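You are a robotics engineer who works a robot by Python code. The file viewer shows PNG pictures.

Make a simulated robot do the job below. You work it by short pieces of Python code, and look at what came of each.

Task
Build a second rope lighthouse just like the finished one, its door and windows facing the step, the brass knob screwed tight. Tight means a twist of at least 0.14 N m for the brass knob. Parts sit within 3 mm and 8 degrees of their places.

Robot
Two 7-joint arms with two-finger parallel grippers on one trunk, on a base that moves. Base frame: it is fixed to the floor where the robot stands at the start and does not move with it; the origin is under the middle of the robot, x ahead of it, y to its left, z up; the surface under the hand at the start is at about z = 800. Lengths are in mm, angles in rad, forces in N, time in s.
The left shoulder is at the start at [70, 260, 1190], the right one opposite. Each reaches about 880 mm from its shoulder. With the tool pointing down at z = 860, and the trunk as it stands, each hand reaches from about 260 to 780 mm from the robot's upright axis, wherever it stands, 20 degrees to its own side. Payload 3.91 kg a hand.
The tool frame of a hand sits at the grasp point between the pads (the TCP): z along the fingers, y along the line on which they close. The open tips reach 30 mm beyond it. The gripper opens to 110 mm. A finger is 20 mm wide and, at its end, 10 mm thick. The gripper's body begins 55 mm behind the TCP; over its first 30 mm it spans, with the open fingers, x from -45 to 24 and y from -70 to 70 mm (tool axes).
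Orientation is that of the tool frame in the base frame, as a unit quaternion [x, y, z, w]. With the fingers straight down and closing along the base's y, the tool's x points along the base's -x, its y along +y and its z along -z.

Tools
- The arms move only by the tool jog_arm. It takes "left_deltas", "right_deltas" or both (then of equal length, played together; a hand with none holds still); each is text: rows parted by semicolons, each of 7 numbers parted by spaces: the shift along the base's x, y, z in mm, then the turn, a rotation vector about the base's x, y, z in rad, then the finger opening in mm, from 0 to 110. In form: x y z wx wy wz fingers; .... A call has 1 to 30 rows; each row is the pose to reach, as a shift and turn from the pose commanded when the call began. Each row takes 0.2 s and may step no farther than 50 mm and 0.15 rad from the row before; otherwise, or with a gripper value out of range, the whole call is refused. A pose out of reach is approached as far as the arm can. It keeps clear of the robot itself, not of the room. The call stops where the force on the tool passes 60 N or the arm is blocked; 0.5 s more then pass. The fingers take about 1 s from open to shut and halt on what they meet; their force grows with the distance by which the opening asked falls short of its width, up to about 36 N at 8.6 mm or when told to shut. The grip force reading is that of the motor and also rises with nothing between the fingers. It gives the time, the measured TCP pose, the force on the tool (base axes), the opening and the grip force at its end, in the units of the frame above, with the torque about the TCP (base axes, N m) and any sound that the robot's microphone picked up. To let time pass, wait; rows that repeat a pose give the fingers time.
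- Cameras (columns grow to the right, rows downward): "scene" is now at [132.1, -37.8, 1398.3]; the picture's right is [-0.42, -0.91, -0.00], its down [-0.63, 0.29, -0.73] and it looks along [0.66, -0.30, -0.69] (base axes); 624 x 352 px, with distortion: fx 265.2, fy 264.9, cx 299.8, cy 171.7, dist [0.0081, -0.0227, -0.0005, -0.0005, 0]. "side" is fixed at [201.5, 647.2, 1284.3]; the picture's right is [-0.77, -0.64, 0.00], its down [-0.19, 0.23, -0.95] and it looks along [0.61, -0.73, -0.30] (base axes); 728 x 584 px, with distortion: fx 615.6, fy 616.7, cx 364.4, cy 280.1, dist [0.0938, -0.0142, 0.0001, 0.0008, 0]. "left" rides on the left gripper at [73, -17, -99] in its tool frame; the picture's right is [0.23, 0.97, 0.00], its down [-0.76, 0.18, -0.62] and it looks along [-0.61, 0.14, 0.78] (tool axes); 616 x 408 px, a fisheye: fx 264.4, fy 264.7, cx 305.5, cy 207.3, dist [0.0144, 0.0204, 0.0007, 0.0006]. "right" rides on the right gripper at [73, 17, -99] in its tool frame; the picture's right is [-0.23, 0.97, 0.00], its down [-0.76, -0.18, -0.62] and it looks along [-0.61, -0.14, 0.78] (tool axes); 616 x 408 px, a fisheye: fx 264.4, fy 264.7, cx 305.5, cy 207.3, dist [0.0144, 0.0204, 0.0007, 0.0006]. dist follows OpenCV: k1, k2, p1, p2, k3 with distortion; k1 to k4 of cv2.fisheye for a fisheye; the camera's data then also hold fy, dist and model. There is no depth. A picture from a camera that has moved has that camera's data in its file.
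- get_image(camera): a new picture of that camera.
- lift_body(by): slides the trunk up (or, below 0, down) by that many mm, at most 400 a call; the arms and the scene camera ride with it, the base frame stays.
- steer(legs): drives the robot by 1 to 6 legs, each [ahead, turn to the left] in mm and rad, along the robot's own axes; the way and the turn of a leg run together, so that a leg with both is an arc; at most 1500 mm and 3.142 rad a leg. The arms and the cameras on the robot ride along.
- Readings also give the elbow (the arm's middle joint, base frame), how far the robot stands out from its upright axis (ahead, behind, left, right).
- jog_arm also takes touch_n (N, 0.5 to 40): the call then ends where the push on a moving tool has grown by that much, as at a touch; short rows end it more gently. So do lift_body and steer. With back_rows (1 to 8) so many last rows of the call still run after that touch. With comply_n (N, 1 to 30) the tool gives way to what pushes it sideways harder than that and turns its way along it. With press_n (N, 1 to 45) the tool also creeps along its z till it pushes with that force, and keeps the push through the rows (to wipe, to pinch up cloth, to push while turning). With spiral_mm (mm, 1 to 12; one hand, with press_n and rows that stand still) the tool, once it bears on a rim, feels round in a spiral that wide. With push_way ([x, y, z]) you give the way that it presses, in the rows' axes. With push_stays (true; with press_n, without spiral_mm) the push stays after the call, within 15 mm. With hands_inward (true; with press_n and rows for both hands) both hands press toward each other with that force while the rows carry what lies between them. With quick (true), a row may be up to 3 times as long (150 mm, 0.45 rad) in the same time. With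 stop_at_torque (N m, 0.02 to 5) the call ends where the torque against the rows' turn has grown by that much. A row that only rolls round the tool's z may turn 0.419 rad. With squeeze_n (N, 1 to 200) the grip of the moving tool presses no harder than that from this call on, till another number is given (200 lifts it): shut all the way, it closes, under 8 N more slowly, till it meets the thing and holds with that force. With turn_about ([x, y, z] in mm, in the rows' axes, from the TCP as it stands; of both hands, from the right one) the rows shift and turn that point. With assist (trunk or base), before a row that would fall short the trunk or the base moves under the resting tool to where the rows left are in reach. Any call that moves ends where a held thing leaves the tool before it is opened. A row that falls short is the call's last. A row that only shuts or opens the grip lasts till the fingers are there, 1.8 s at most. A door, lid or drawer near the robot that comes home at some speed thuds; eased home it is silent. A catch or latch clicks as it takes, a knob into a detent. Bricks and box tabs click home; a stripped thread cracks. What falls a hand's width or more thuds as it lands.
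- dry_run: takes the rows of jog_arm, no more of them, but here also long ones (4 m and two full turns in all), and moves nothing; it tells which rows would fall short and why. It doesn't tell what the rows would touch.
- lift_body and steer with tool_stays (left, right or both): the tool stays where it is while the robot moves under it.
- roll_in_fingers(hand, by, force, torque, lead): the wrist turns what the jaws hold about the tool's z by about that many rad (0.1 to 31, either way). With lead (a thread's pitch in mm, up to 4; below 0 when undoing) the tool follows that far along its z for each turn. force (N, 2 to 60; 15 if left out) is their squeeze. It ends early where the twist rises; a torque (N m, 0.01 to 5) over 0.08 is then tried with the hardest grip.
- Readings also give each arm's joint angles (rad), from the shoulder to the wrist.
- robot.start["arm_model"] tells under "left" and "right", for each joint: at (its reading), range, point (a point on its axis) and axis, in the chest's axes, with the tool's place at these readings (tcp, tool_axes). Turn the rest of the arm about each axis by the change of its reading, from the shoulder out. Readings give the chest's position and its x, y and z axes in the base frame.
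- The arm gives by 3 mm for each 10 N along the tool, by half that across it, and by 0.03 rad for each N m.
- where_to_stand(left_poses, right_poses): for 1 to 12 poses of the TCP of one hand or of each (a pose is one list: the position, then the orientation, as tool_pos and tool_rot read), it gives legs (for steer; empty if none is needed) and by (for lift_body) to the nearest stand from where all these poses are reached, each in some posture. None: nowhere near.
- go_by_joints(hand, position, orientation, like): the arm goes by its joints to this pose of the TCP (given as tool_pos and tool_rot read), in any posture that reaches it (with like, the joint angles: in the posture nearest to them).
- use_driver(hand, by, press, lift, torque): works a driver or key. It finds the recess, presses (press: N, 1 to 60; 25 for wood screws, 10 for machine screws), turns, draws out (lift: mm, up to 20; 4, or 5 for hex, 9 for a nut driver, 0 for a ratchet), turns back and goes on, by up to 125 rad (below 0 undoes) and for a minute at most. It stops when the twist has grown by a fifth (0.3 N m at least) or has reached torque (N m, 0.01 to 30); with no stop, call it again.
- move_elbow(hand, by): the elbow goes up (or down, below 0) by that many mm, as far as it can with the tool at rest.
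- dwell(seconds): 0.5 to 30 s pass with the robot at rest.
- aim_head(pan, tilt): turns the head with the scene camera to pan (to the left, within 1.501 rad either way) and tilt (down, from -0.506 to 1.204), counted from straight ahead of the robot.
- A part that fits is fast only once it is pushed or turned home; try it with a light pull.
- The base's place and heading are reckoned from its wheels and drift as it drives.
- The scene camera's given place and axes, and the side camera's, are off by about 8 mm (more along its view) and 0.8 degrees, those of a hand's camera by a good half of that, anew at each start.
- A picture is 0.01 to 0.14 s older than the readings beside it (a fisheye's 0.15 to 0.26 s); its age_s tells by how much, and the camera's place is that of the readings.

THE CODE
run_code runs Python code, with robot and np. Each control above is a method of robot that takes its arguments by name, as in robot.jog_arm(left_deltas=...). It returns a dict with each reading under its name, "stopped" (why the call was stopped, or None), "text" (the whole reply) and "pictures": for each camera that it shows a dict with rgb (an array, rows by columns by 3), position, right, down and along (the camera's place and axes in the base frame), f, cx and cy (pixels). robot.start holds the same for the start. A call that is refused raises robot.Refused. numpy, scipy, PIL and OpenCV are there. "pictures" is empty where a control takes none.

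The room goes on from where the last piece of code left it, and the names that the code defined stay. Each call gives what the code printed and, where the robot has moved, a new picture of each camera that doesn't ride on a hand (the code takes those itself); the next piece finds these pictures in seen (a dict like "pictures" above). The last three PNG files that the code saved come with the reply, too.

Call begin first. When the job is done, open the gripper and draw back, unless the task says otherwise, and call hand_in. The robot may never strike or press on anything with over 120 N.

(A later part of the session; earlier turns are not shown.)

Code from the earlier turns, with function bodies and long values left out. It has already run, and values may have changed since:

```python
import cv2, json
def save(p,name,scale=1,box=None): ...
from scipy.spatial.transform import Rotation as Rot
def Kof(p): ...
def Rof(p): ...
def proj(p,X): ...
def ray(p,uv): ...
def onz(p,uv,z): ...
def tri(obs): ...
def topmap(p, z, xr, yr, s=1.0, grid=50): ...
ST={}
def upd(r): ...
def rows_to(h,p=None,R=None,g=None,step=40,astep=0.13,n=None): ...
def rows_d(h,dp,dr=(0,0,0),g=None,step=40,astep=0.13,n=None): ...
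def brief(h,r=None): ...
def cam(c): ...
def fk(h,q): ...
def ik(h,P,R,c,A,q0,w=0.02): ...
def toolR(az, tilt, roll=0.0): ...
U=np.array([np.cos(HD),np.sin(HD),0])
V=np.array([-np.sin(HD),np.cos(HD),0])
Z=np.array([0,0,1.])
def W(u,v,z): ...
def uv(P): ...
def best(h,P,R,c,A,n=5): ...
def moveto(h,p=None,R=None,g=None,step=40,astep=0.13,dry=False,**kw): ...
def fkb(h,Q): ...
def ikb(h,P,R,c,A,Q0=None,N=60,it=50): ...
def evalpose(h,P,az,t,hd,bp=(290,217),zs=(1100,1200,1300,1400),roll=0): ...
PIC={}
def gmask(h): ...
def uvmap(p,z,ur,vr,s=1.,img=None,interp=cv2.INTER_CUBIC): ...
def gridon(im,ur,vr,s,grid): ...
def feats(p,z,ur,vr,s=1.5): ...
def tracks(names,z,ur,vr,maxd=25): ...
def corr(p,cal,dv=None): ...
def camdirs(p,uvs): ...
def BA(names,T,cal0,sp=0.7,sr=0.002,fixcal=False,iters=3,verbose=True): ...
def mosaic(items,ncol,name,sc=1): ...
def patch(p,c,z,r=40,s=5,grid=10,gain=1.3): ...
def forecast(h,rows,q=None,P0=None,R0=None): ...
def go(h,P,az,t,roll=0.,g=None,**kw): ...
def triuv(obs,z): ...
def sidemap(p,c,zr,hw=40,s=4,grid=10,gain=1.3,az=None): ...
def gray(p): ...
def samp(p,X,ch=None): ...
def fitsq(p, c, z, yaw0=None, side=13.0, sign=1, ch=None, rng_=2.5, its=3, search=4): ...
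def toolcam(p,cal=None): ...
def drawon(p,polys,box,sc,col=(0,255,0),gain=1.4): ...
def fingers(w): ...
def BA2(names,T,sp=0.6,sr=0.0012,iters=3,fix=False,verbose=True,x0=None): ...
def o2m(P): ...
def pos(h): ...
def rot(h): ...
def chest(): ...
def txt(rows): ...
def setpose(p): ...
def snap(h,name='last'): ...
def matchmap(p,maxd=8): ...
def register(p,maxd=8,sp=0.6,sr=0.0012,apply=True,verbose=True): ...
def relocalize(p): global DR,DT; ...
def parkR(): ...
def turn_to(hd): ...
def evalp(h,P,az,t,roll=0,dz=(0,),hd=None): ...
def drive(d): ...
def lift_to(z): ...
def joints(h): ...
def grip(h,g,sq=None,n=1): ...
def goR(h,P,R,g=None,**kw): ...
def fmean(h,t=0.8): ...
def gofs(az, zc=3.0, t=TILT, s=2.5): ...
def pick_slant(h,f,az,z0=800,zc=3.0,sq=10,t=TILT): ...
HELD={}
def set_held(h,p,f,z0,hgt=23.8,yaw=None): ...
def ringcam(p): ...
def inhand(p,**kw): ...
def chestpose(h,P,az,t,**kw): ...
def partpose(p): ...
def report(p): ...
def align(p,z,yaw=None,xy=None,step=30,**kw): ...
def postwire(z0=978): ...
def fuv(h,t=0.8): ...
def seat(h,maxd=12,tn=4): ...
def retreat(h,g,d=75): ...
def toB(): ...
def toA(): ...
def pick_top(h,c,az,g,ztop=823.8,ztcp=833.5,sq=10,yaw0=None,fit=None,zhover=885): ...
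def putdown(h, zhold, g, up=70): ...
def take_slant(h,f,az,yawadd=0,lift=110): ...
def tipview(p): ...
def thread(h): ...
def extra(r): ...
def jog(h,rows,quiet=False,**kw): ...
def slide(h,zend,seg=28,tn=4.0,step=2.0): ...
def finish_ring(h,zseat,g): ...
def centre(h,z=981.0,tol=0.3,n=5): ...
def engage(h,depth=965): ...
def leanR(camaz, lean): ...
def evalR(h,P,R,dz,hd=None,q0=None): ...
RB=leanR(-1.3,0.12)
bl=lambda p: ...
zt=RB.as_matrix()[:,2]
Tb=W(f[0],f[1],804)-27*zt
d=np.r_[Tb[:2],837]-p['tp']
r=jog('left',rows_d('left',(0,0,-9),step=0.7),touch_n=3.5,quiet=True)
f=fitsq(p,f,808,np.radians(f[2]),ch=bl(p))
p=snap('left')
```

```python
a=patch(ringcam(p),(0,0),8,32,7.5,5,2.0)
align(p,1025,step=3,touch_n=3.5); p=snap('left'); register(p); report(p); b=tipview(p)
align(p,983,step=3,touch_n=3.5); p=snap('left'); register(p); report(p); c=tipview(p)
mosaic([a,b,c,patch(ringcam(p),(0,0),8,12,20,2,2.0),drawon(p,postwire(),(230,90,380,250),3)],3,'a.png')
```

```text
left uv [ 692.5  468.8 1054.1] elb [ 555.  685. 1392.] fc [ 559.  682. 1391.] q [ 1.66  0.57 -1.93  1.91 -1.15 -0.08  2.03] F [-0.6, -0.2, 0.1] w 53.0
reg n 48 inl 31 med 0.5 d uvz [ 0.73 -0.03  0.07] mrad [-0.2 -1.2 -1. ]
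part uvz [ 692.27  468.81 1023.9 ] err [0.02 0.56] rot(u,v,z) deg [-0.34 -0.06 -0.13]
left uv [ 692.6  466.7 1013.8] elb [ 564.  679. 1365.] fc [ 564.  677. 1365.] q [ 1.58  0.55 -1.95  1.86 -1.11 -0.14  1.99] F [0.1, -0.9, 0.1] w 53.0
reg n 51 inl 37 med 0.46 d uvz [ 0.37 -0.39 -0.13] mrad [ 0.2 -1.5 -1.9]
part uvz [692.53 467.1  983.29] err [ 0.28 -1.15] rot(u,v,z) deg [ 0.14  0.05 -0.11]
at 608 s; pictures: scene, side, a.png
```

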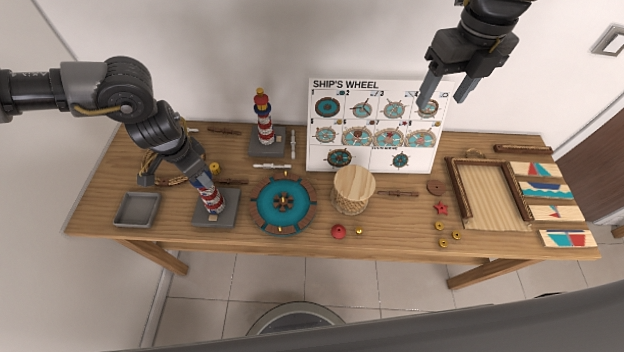

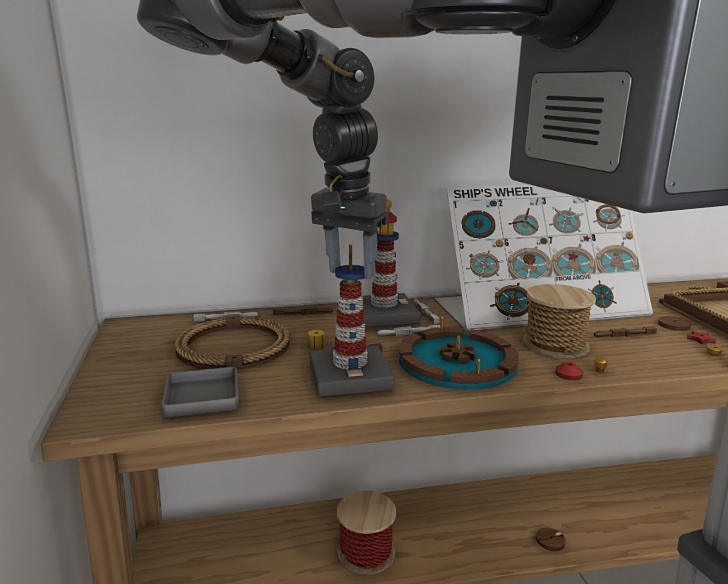

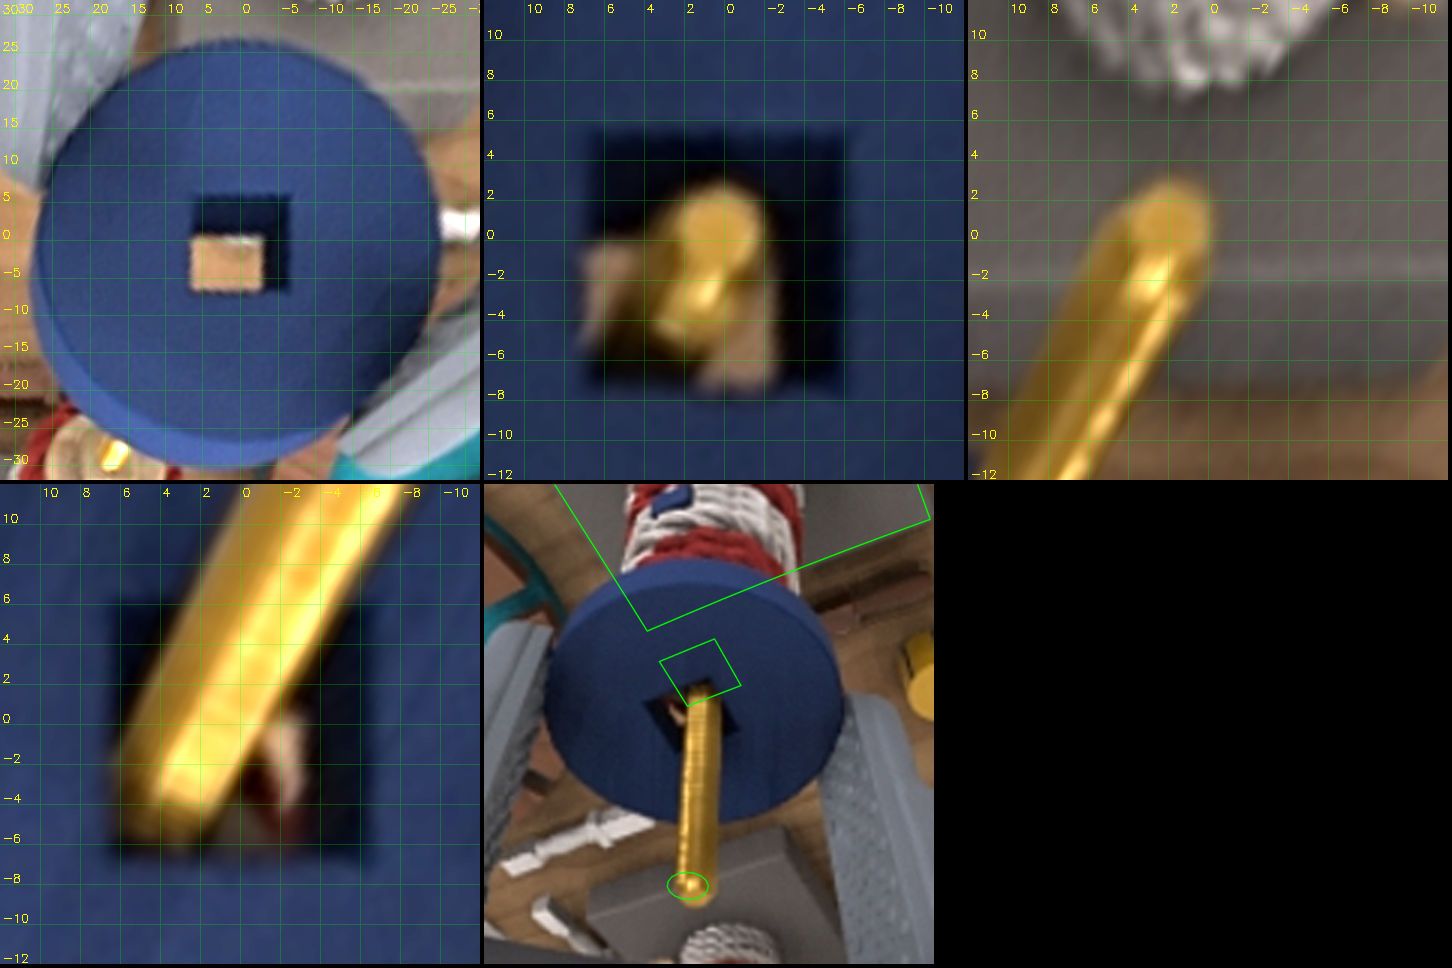

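```python
POST=np.array([692.9,469.25])
F0=fuv('left',2); print('F0',F0)
p=centre('left',981.0); a=tipview(p); b=patch(ringcam(p),(0,0),8,12,20,2,2.0)
r=jog('left',rows_d('left',(0,0,-13),step=0.6),touch_n=3.5,quiet=True)
print('dF',(fuv('left',1.0)-F0).round(1))
p=snap('left'); register(p,verbose=False); report(p)
mosaic([a,b,tipview(p),patch(ringcam(p),(0,0),8,12,20,2,2.0),drawon(p,postwire(),(230,90,380,250),3)],3,'a.png')
```

```text
F0 [ 0.342 -0.113 -0.2  ]
part uvz [692.53 468.87 981.9 ] err [-0.37 -0.38] rot(u,v,z) deg [ 0.18  0.01 -0.15]
part uvz [692.81 468.99 981.53] err [-0.09 -0.26] rot(u,v,z) deg [ 0.17  0.02 -0.17]
  STOP stopped in row 21 (left hand): the force on the tool changed by as much as  [ 692.1  470.  1002.1] [-0.3, 0.4, 0.7]
dF [-0.9  0.8  0.1]
part uvz [692.87 469.11 971.11] err [-0.03 -0.14] rot(u,v,z) deg [ 0.15  0.02 -0.16]
at 619 s; pictures: scene, side, a.png
```

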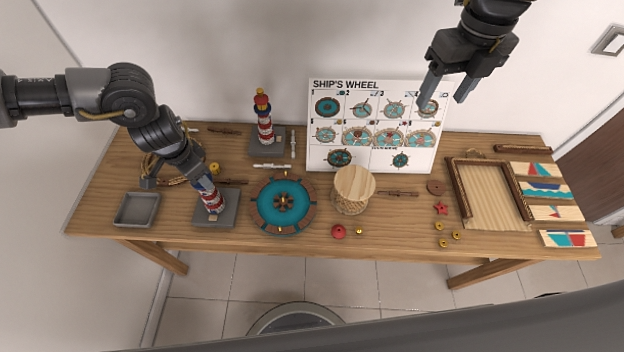

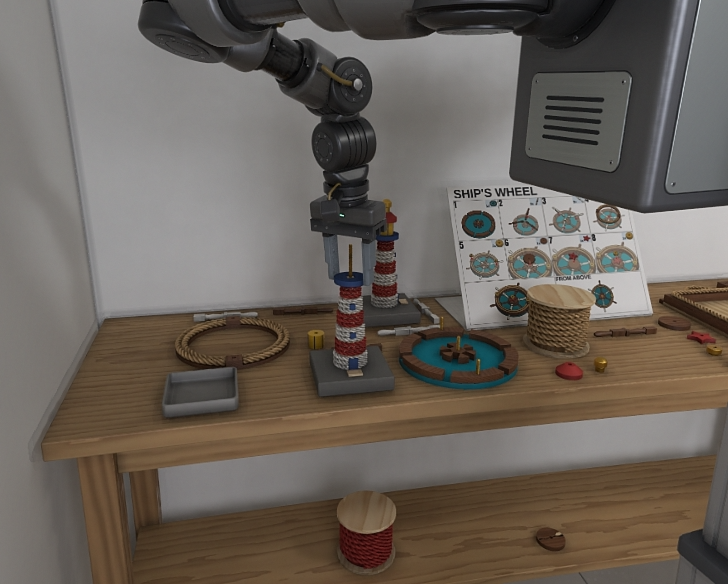

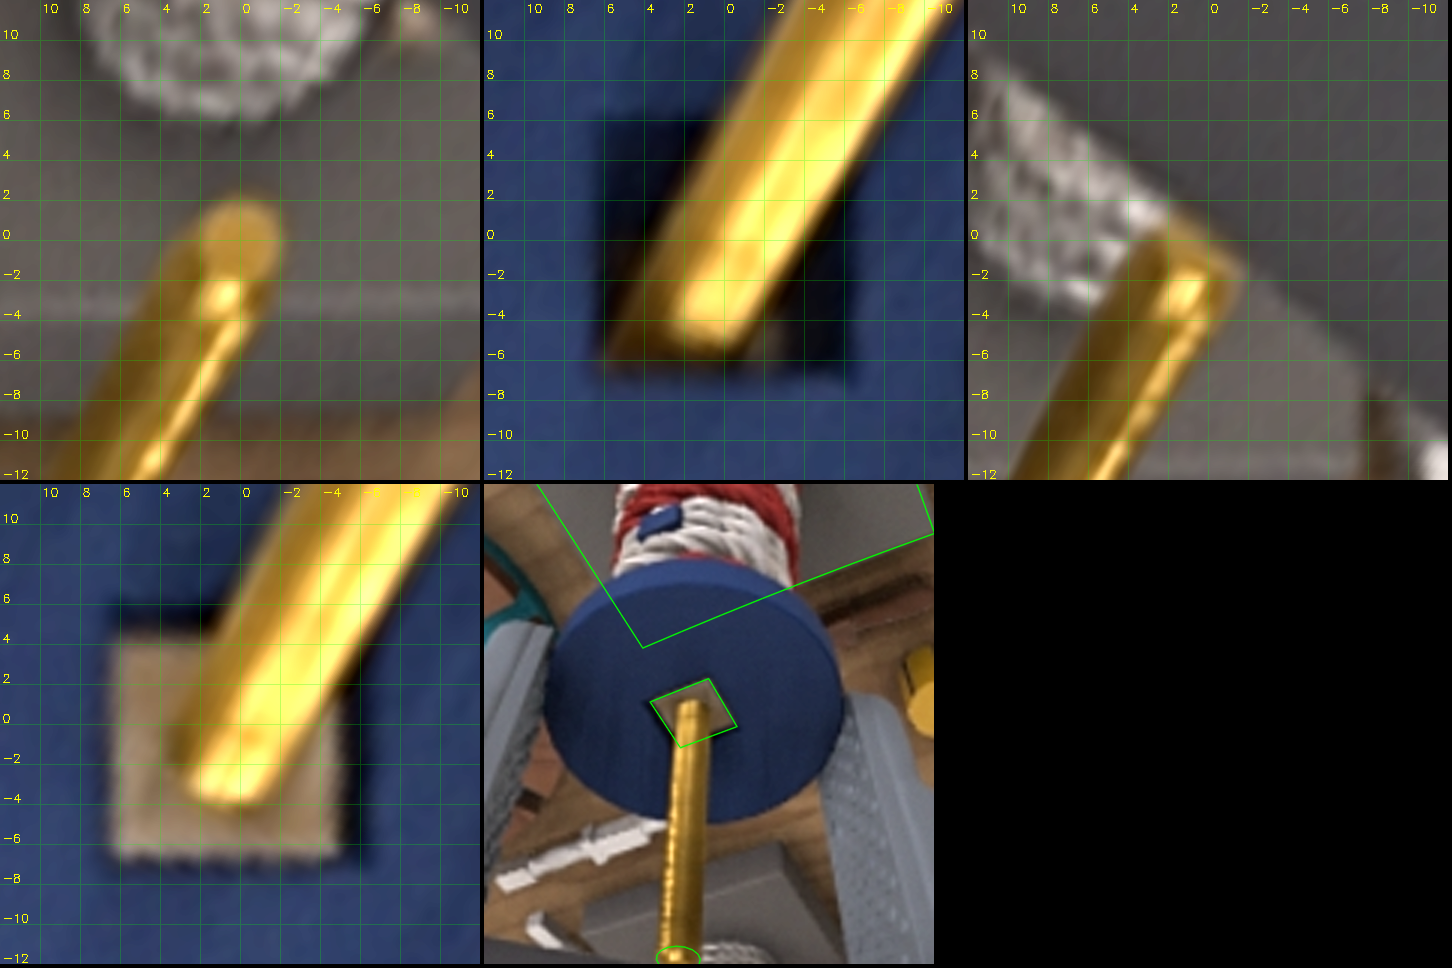

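```python
grip('left',72)
jog('left',rows_d('left',(0,0,110),step=20),quiet=True)
def unwrap(p,c,r,zr,s=6,gain=1.3):
    # cylinder wall unrolled: columns = direction angle 0..360 deg (u,v frame); hidden side dimmed
    ang=np.radians(np.arange(0,360,0.3)); zs=np.arange(zr[1],zr[0],-1/s)
    n=np.cos(ang)[:,None]*U+np.sin(ang)[:,None]*V
    X=W(c[0],c[1],0)+r*n[None]+zs[:,None,None]*Z
    px=np.nan_to_num(proj(p,X),nan=-10).astype(np.float32); im=np.clip(cv2.remap(p['rgb'],px[...,0],px[...,1],cv2.INTER_CUBIC)*float(gain),0,255).astype(np.uint8)
    vis=((p['position']-X[0])*n).sum(1)>0; im[:,~vis]=0
    for a in range(0,360,30): cv2.line(im,(int(a/0.3),0),(int(a/0.3),14),(0,255,0),1); cv2.putText(im,str(a),(int(a/0.3)+2,12),0,0.4,(0,255,0),1)
    return im
mosaic([unwrap(PIC[n],(958.5,347.6),15.5,(980,1002),4) for n in('s2','s7','p4','r8','r7')]+[unwrap(PIC[n],(831.3,509.8),15.5,(800,826),4) for n in('s6','p3','p4','r11')],1,'a.png')
def fitcirc(p,c,z,r,sign=1,ch=None,rng_=2.0,arc=None):
    c=np.array(c[:2],float); a=np.radians(np.arange(0,360,10) if arc is None else np.array(arc)); N=np.stack([np.cos(a),np.sin(a)],1)
    for it in range(4):
        n=np.linspace(-rng_,rng_,41); q=c+N[:,None]*(r+n)[None,:,None]; s=samp(p,q[...,0:1]*U+q[...,1:2]*V+z*Z,ch)
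        gr=np.clip(sign*np.diff(s,axis=1),0,None)**3; nm=(n[1:]+n[:-1])/2; e=(gr*nm).sum(1)/(gr.sum(1)+1e-9)
        A=np.c_[N,np.ones(len(a))]; d=np.linalg.lstsq(A,e,rcond=None)[0]; res=e-A@d; w=1/(1+(res/0.3)**2); d=np.linalg.lstsq(A*w[:,None],e*w,rcond=None)[0]
        c=c+d[:2]; r+=d[2]
    return np.array([c[0],c[1],0,2*r,np.sqrt(np.mean(res**2))])
ns=('s1','s2','s4','s5','s6','s7','p1','p2','p3','r11'); F=[fitcirc(PIC[n],(831.5,509.8),825,3.3) for n in ns]
X,e=tri([(PIC[n],proj(PIC[n],W(f[0],f[1],825))) for n,f in zip(ns,F)]); print(uv(X),np.abs(e).max(),np.round([f[3] for f in F],1))
```

```text
grip left w 72.2 gf 0.0 F [-0.2, 0.0, 0.7]
[831.596 509.745 825.909] 0.2 [6.  6.1 6.6 6.3 6.3 6.3 5.9 6.4 6.7 5.8]
at 622 s; pictures: scene, side, a.png
```

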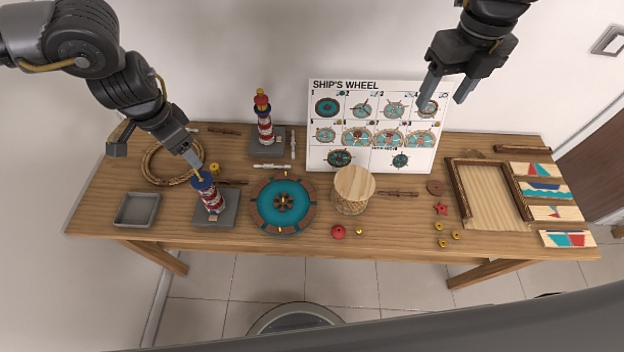

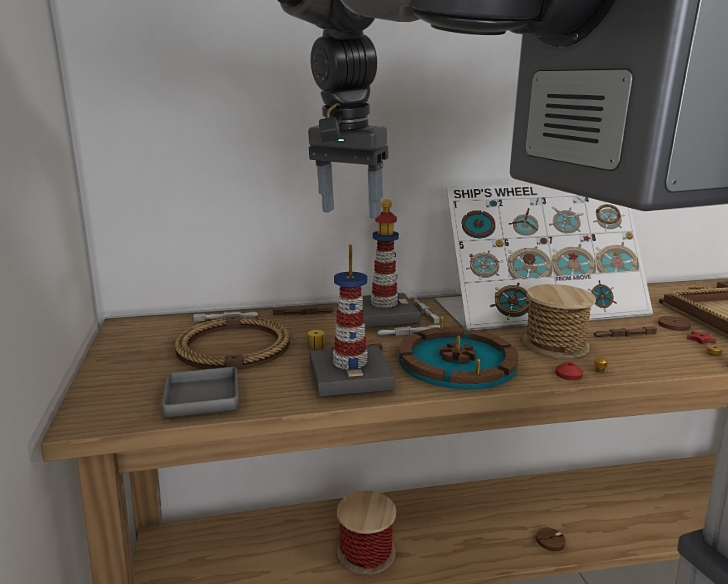

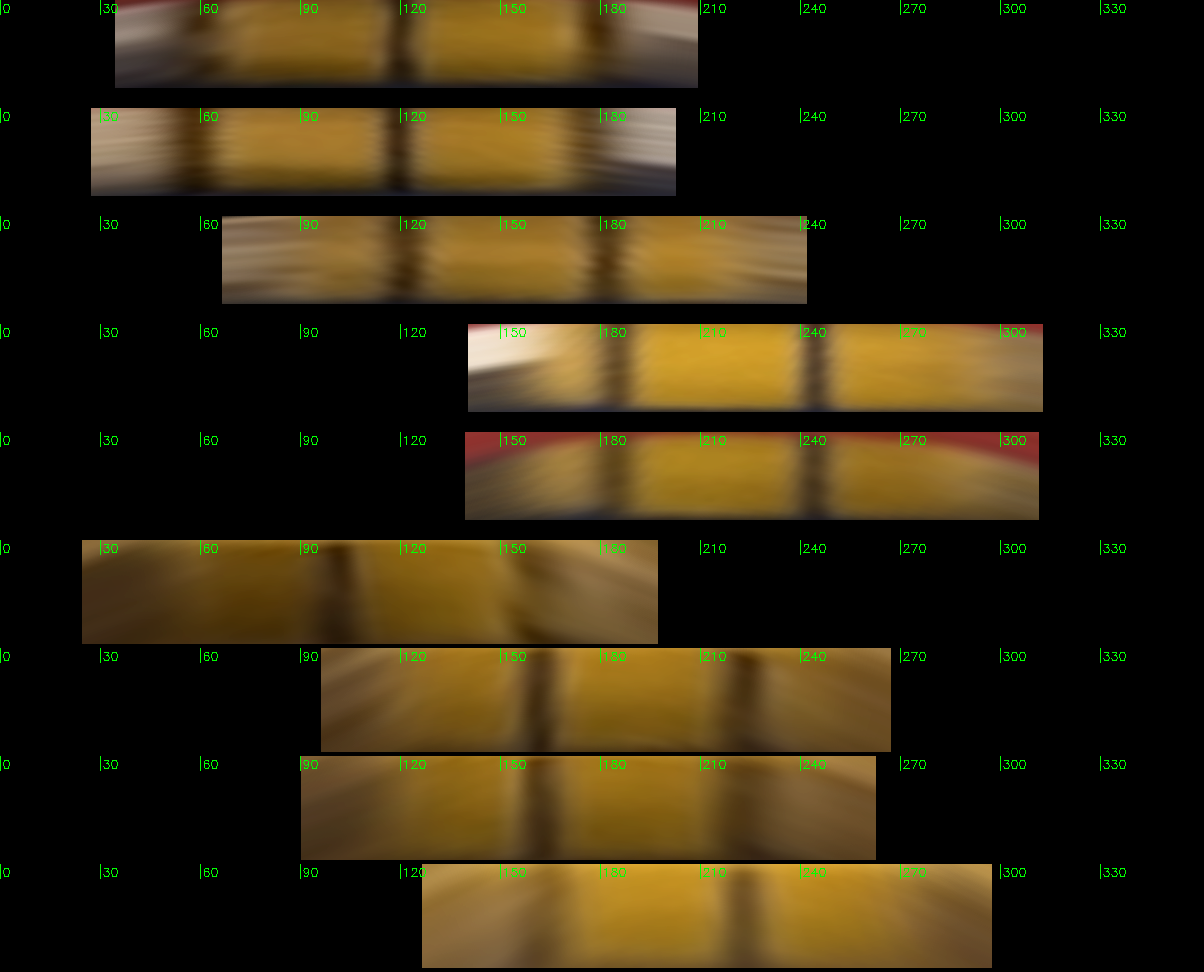

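```python
go('left',(800,540,1112),2.65,0.0,g=46)
lift_to(1250)
fitL=lambda p:fitcirc(p,(831.6,509.7) ,826,3.3,rng_=2.2)
go('left',(831.6,509.7,895),2.65,0.0,g=46,step=20)
p=snap('left'); register(p,apply=False); print(fitL(p),uv(p['tp'])); save(p,'a.png',1.5); save(patch(p,(831.6,509.7),826,20,12,2,1.2),'b.png')
```

```text
left uv [ 800.1  541.6 1113.4] elb [ 582.  632. 1433.] fc [ 586.  633. 1427.] q [ 1.78  0.4  -2.03  1.28 -1.27  0.29  1.79] F [-0.7, -0.2, 0.7] w 51.2
trunk [295.4, 1.3, 1251.2] None L [801. 542. 992.] R [ 745.  -35. 1131.]
left uv [829.3 508.4 894.8] elb [ 615.  578. 1243.] fc [ 617.  575. 1246.] q [ 1.59  0.24 -2.08  1.01 -1.14  0.28  1.74] F [0.1, 0.4, -1.1] w 46.1
reg n 20 inl 15 med 0.59 d uvz [ 0.45 -0.13 -0.12] mrad [-0.3 -0.9 -1. ]
[831.199 510.196   0.      6.911   0.073] [828.505 510.288 893.338]
at 628 s; pictures: scene, side, a.png, b.png
```

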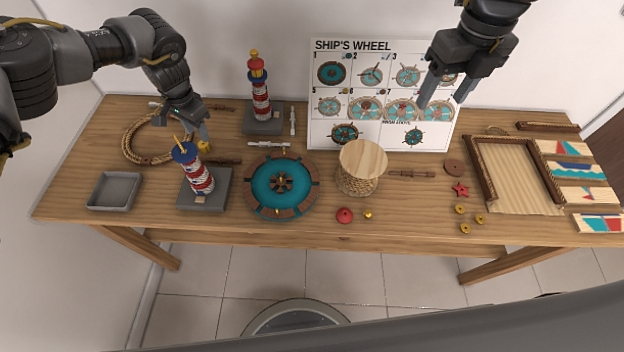

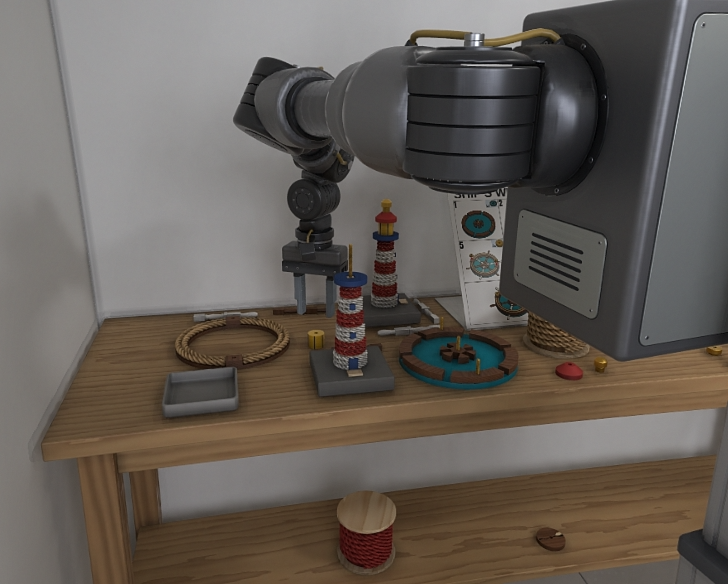

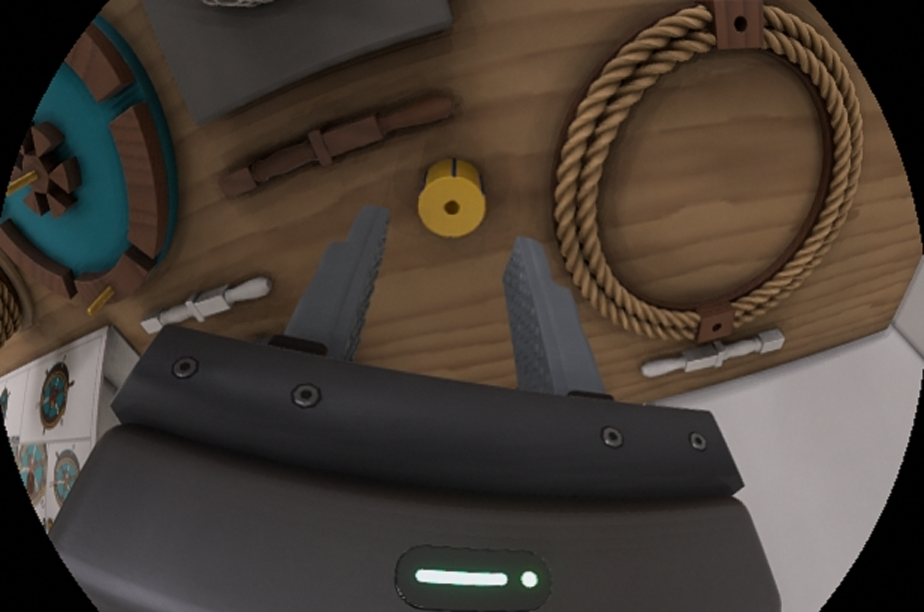

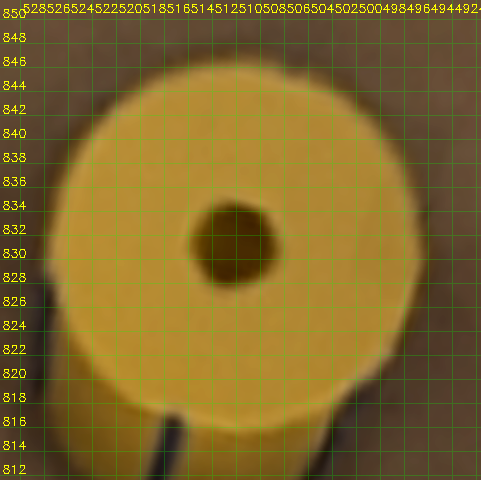

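```python
p,f=pick_top('left',(831.3,510.1),2.65,46,ztcp=835,fit=fitL,zhover=875)
grip('left',0,10)
p=snap('left'); f=fitcirc(p,f,826,3.4); print(f,uv(p['tp']))
set_held('left',p,f,800,hgt=26,yaw=12.)
inhandc=lambda p,r=3.4:fitcirc(ringcam(p),(0,0),HELD[p['hand']]['h'],r)
jog('left',rows_d('left',(0,0,130),step=20),quiet=True)
p=snap('left'); print(inhandc(p),ST['left_width']); save(p,'a.png',1.5)
lift_to(1380)
go('left',(760,510,1115),2.5,0.0,step=25)
p=snap('left'); register(p); report(p)
POST=np.array([692.6,469.1])
align(p,1075); p=snap('left'); register(p); report(p); print(inhandc(p))
save(drawon(p,postwire(),(200,0,420,220),4,gain=1.1),'b.png'); save(tipview(p),'c.png')
```

```text
left uv [833.6 511.9 875.1] elb [ 618.  569. 1228.] fc [ 617.  572. 1230.] q [ 1.55  0.22 -2.1   0.95 -1.12  0.28  1.71] F [0.8, 0.4, 0.0] w 46.1
part [831.098 509.551   0.      6.953   0.053]
part [831.018 509.167   0.      6.864   0.07 ] tcp [831.622 508.564 834.967]
grip left w 29.8 gf 7.6 F [1.0, 0.8, -0.5]
[830.8   509.564   0.      6.976   0.075] [830.309 509.486 836.321]
held [-0.422  0.326 36.321]
[0.035 0.007 0.    6.968 0.062] 29.8
trunk [296.4, 1.5, 1376.4] None L [ 834.  509. 1095.] R [ 745.  -36. 1257.]
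left uv [ 758.1  510.8 1114.6] elb [ 573.  651. 1444.] fc [ 576.  646. 1447.] q [ 1.8   0.46 -1.99  1.56 -1.25  0.2   1.86] F [0.4, -0.9, 0.4] w 29.8
reg n 71 inl 49 med 0.57 d uvz [ 0.32  0.48 -0.32] mrad [ 0.5 -0.8 -0. ]
part uvz [ 757.32  511.77 1078.85] err [64.42 42.52] rot(u,v,z) deg [ 0.08 -0.51  3.7 ]
left uv [ 694.5  469.6 1113.9] elb [ 571.  654. 1460.] fc [ 570.  658. 1444.] q [ 1.84  0.47 -2.02  1.87 -1.19  0.14  2.07] F [-0.7, 0.0, -0.8] w 29.8
reg n 48 inl 34 med 0.55 d uvz [0.11 0.08 0.17] mrad [-0.2 -0.3 -0.2]
part uvz [ 694.08  469.07 1076.33] err [ 1.48 -0.03] rot(u,v,z) deg [-0.29  0.18 -0.21]
[ 0.027 -0.014  0.     6.977  0.077]
at 642 s; pictures: scene, side, a.png, b.png, c.png
```

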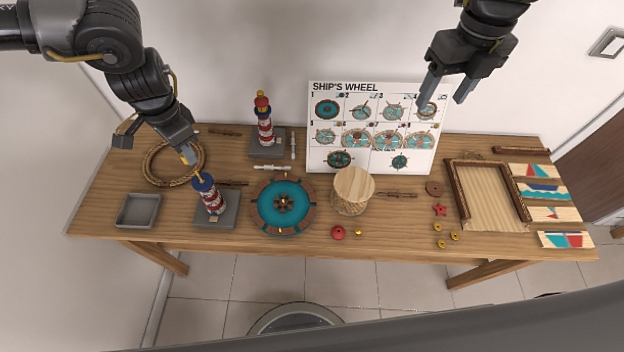

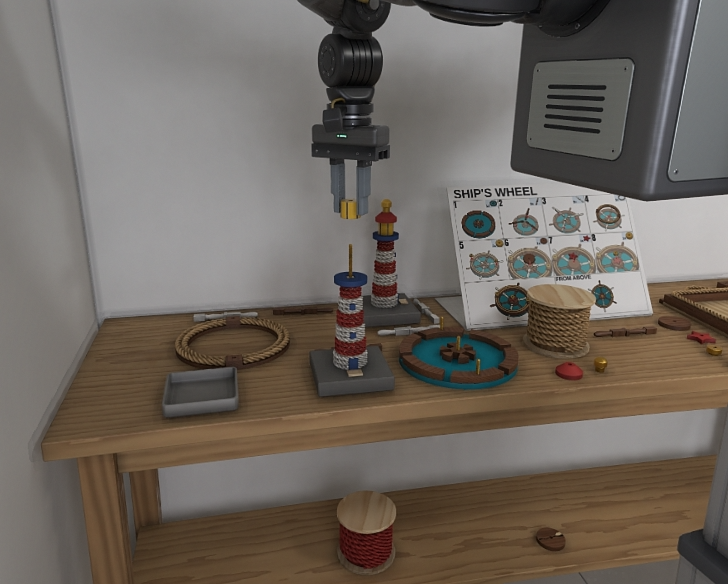

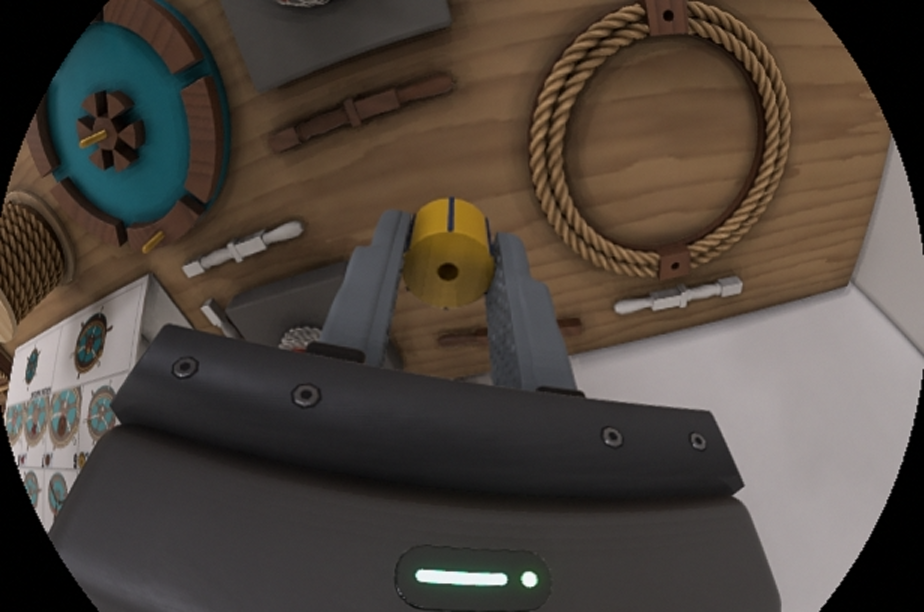

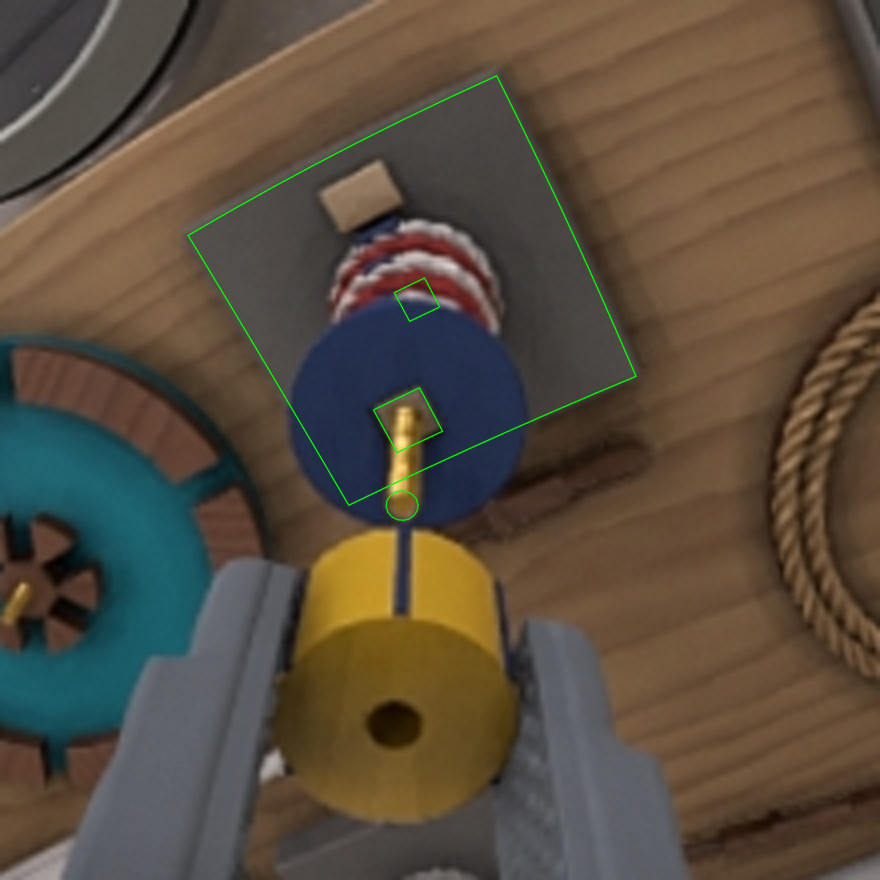

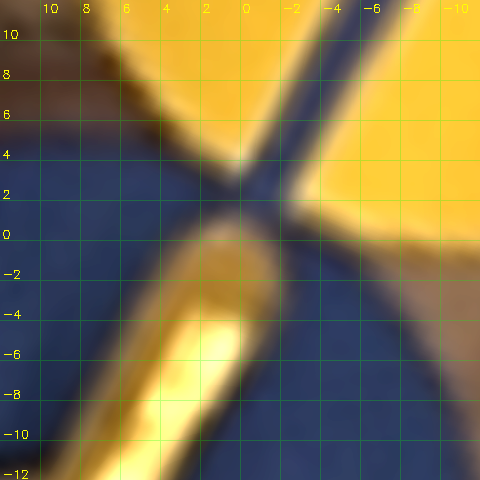

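```python
POST=np.array([692.55,469.15])
align(p,1038,step=8); p=snap('left'); register(p,verbose=False); report(p)
p=centre('left',1036.0)
F0=fuv('left',2); print('F0',F0)
r=jog('left',rows_d('left',(0,0,-14),step=0.6),touch_n=3.5,quiet=True)
print('dF',(fuv('left',1.0)-F0).round(1))
p=snap('left'); register(p,verbose=False); report(p); print(inhandc(p))
save(drawon(p,postwire(),(200,0,420,220),4,gain=1.1),'a.png')
```

```text
left uv [ 694.7  468.5 1073.4] elb [ 575.  649. 1433.] fc [ 576.  651. 1436.] q [ 1.76  0.46 -2.04  1.84 -1.16  0.07  2.06] F [1.0, 0.0, 0.0] w 29.8
part uvz [ 692.34  468.59 1037.52] err [-0.21 -0.56] rot(u,v,z) deg [ 0.21  0.22 -0.24]
part uvz [ 692.57  468.82 1035.7 ] err [ 0.02 -0.33] rot(u,v,z) deg [ 0.2   0.29 -0.21]
part uvz [ 692.45  468.75 1035.87] err [-0.1 -0.4] rot(u,v,z) deg [ 0.19  0.29 -0.23]
part uvz [ 692.86  469.54 1034.85] err [0.31 0.39] rot(u,v,z) deg [ 0.21  0.23 -0.17]
part uvz [ 692.12  469.44 1035.99] err [-0.43  0.29] rot(u,v,z) deg [ 0.23  0.27 -0.18]
part uvz [ 692.49  468.65 1036.58] err [-0.06 -0.5 ] rot(u,v,z) deg [ 0.17  0.25 -0.19]
F0 [-0.983  0.119 -0.7  ]
dF [-0.6  0.   0.9]
part uvz [ 692.89  468.97 1022.44] err [ 0.34 -0.18] rot(u,v,z) deg [ 0.2   0.23 -0.25]
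[0.01  0.005 0.    6.977 0.071]
at 659 s; pictures: scene, side, a.png
```

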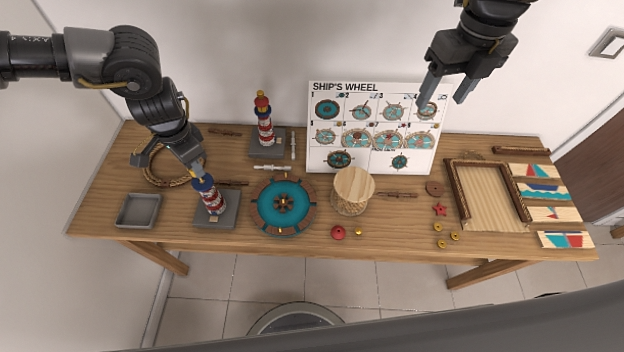

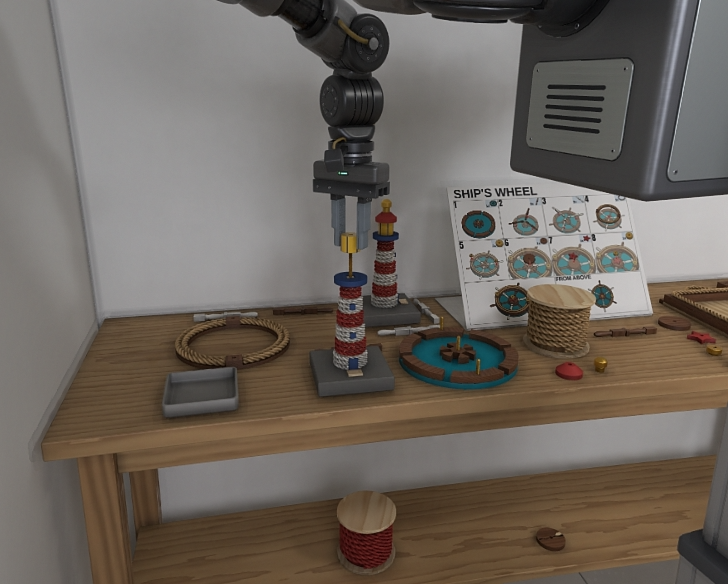

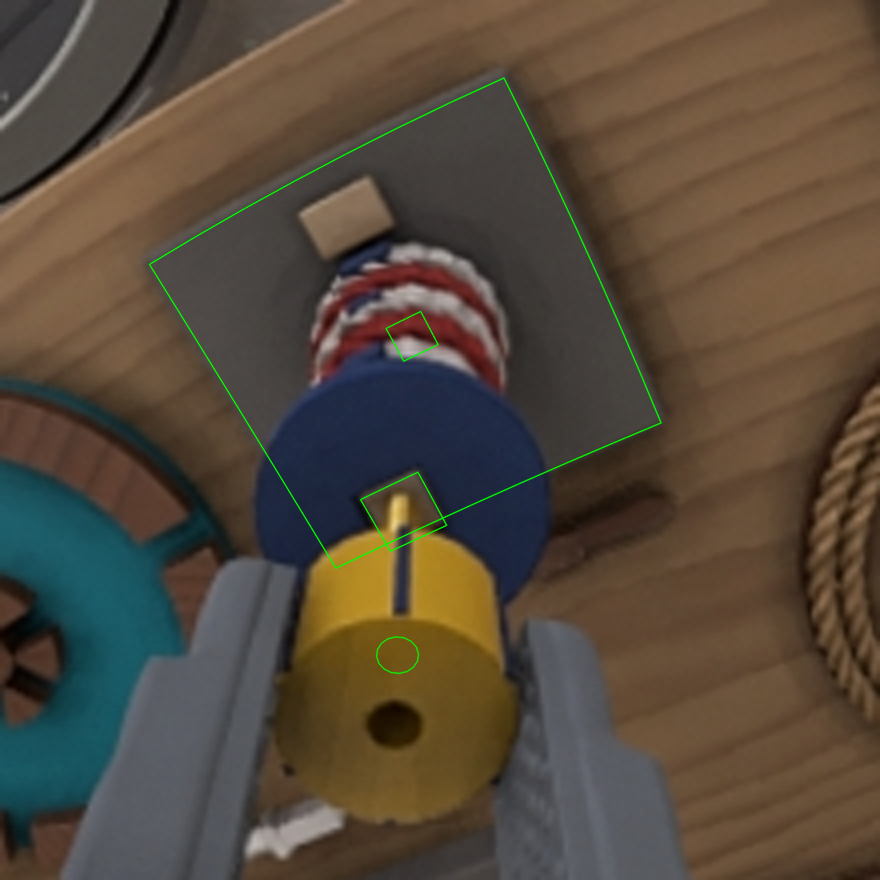

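```python
p,ok=slide('left',985,seg=20,step=1.5)
print(ok)
if ok:
    r,p=seat('left')
    if r['stopped'] and abs(partpose(p)[0][2]-979.3)<2.2:
        grip('left',50); jog('left',rows_d('left',(0,0,95),step=20),quiet=True)
        p=snap('left'); register(p)
save(drawon(p,postwire(),(200,0,420,220),4,gain=1.1),'a.png')
save(cam('side'),'b.png',5,(300,180,440,400))
```

```text
part uvz [ 692.63  468.33 1003.23] err [ 0.08 -0.82] rot(u,v,z) deg [ 0.24 -0.16 -0.25]
   dF [ 1.7 -0.1  0.5]
part uvz [692.88 469.22 984.28] err [0.33 0.07] rot(u,v,z) deg [ 0.21 -0.16 -0.24]
   dF [ 1.  -1.1  0.2]
True
  STOP stopped in row 8 (left hand): the force on the tool changed by as much as w [ 693.7  468.7 1016.6] [-1.0, -0.3, 0.0]
part uvz [692.73 468.78 979.  ] err [ 0.18 -0.37] rot(u,v,z) deg [ 0.25 -0.18 -0.27]
   dF [0.7 0.1 1.1]
grip left w 49.8 gf 0.0 F [-0.4, 0.1, 0.3]
reg n 64 inl 41 med 0.51 d uvz [ 0.03 -0.32  0.14] mrad [-0.8  0.5 -1.3]
at 674 s; pictures: scene, side, a.png, b.png
```

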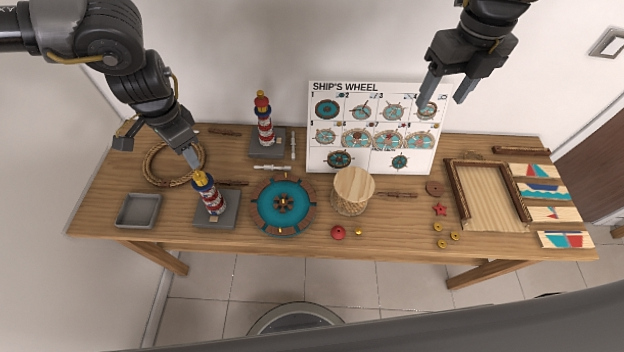

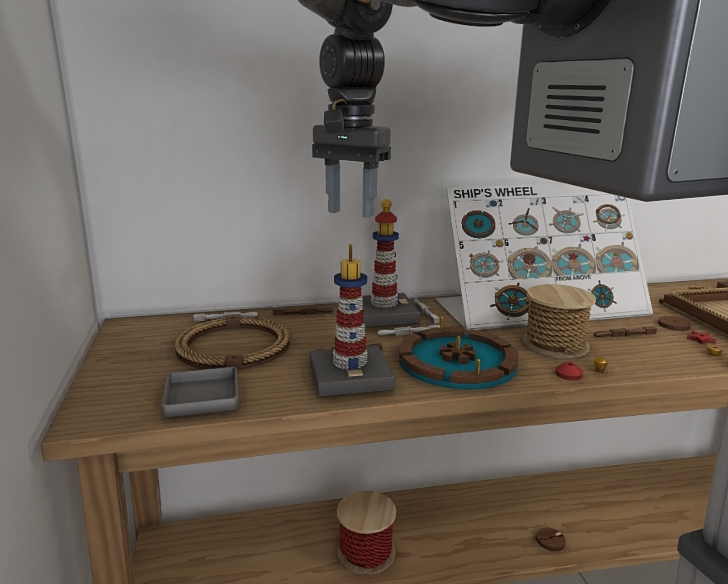

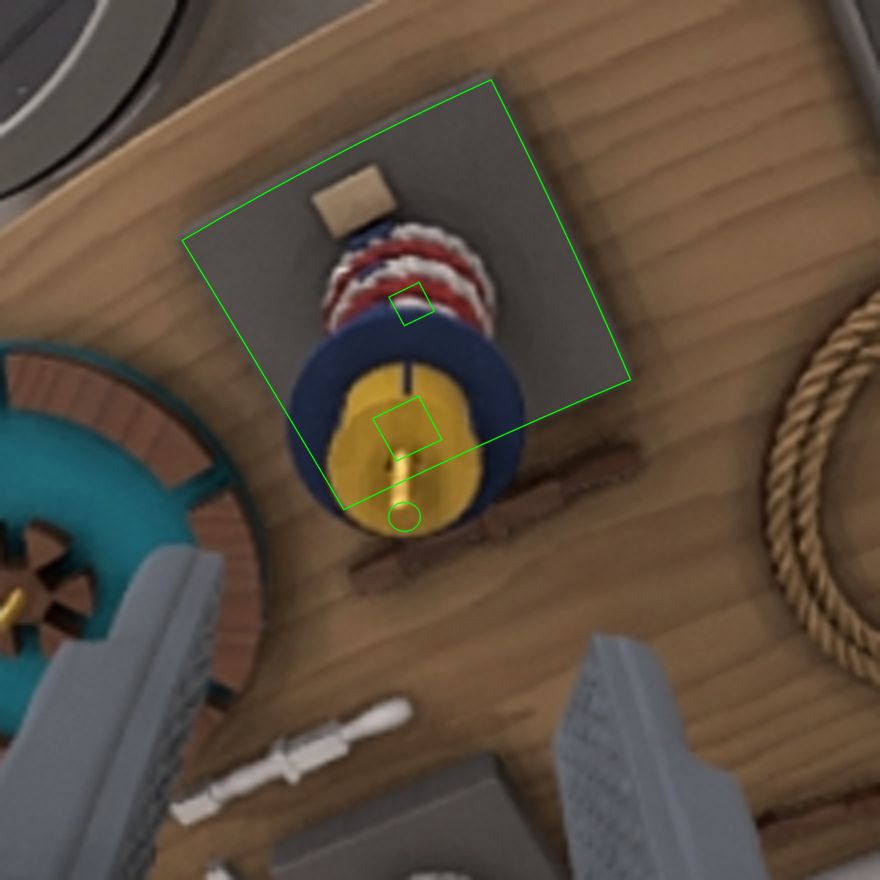

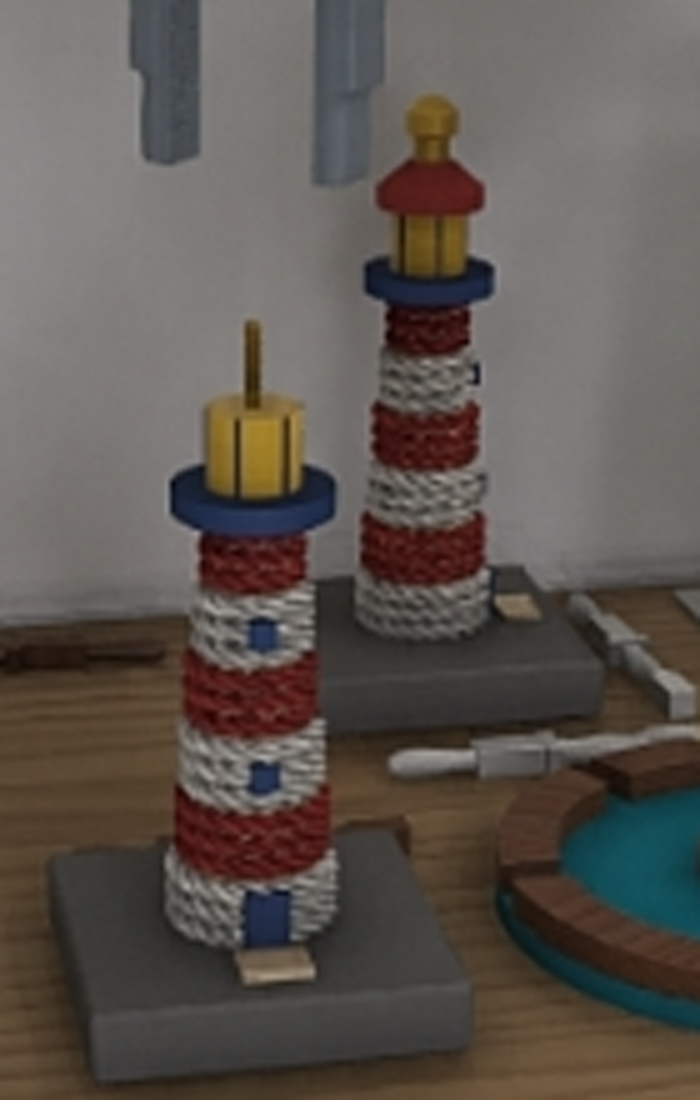

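```python
ns=('r1','r2','r3','r6'); F=[fitcirc(PIC[n],(637.3,98.5),820,3.3,rng_=3) for n in ns]; print(np.array(F))
X,e=tri([(PIC[n],proj(PIC[n],W(f[0],f[1],820))) for n,f in zip(ns,F)]); print('roof hole',uv(X),np.abs(e).max())
for hd in(None,-0.8,-1.0):
    evalR('left',(637,98,831),leanR(-1.57,0),(1250,1350),hd); evalR('left',(638,40,840),leanR(-1.57,0),(1250,1350),hd)
print('right at the post')
for hd in(-0.3,-0.15,0.0): evalR('right',(692,469,1075),leanR(0.8,0),(1300,1400),hd)
Sx=cam('side'); save(Sx,'a.png',10,(545,345,625,390))
mosaic([sidemap(PIC['s2'],(958.5,347.6),(990,1060),30,8,5),sidemap(PIC['s1'],(958.5,347.6),(990,1060),30,8,5),sidemap(PIC['r8'],(958.5,347.6),(990,1060),30,8,5)],3,'b.png')
```

```text
[[638.788  97.154   0.      5.674   0.046]
 [638.694  97.222   0.      5.722   0.14 ]
 [638.783  96.897   0.      6.134   0.04 ]
 [638.713  97.496   0.      5.546   0.094]]
roof hole [638.9    97.011 820.597] 0.2
  hd None z1250 m0.01 elb[456. 315. 955.] j5[568. 112. 989.] j6[ 637.   98. 1021.] q[ 0.5 -0.4 -1.2  1.3  0.9 -2.   1.8]
  hd None 1350 X 0.0
  hd None 1250 X 89.0
  hd None 1350 X 88.0
  hd -0.8 z1250 m0.26 elb[ 691.  302. 1197.] j5[ 646.   95. 1098.] j6[ 637.   98. 1021.] q[ 1.5 -0.1 -2.   1.6 -1.1 -0.1 -1.3]
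  hd -0.8 z1350 m0.28 elb[ 660.  313. 1187.] j5[ 662.   98. 1094.] j6[ 637.   98. 1021.] q[ 1.1 -0.1 -1.9  1.3 -1.2 -0.3 -1.6]
  hd -0.8 z1250 m0.15 elb[ 669.  263. 1170.] j5[ 649.   38. 1107.] j6[ 638.   40. 1030.] q[ 1.4 -0.2 -1.8  1.4 -1.3 -0.1 -1.4]
  hd -0.8 z1350 m0.15 elb[ 627.  266. 1166.] j5[ 671.   46. 1100.] j6[ 638.   40. 1030.] q[ 1.  -0.3 -1.7  1.  -1.3 -0.4 -1.8]
  hd -1.0 z1250 m0.34 elb[ 734.  256. 1240.] j5[ 646.   92. 1098.] j6[ 637.   98. 1021.] q[ 1.6 -0.  -2.2  1.8 -0.9 -0.1 -1. ]
  hd -1.0 z1350 m0.45 elb[ 720.  279. 1222.] j5[ 659.   92. 1095.] j6[ 637.   98. 1021.] q[ 1.3  0.  -2.1  1.6 -1.  -0.3 -1.3]
  hd -1.0 z1250 m0.32 elb[ 722.  234. 1206.] j5[ 646.   36. 1107.] j6[ 638.   40. 1030.] q[ 1.5 -0.1 -2.   1.6 -1.1 -0.1 -1.1]
  hd -1.0 z1350 m0.34 elb[ 698.  241. 1210.] j5[ 658.   36. 1105.] j6[ 638.   40. 1030.] q[ 1.2 -0.1 -2.   1.4 -1.1 -0.3 -1.4]
right at the post
  hd -0.3 z1300 m0.05 elb[ 652.  233. 1365.] j5[ 665.  466. 1338.] j6[ 692.  469. 1265.] q[ 1.8 -0.4 -1.8  1.  -1.4  0.4 -0.7]
  hd -0.3 z1400 m0.03 elb[ 652.  240. 1374.] j5[ 688.  469. 1342.] j6[ 692.  469. 1265.] q[ 1.5 -0.4 -1.7  0.8 -1.4  0.1 -0.8]
  hd -0.15 z1300 m0.24 elb[ 681.  238. 1428.] j5[ 660.  450. 1333.] j6[ 692.  469. 1265.] q[ 2.  -0.2 -2.2  1.4 -1.   0.5 -0.3]
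  hd -0.15 z1400 m0.26 elb[ 705.  243. 1415.] j5[ 677.  464. 1341.] j6[ 692.  469. 1265.] q[ 1.6 -0.1 -2.   1.2 -1.2  0.2 -0.5]
  hd 0.0 z1300 m0.43 elb[ 722.  247. 1436.] j5[ 667.  451. 1336.] j6[ 692.  469. 1265.] q[ 2.   0.  -2.1  1.6 -1.   0.4 -0.2]
  hd 0.0 z1400 m0.40 elb[ 735.  264. 1456.] j5[ 677.  459. 1340.] j6[ 692.  469. 1265.] q[ 1.8  0.  -2.2  1.5 -1.   0.2 -0.2]
at 674 s; pictures: a.png, b.png
```

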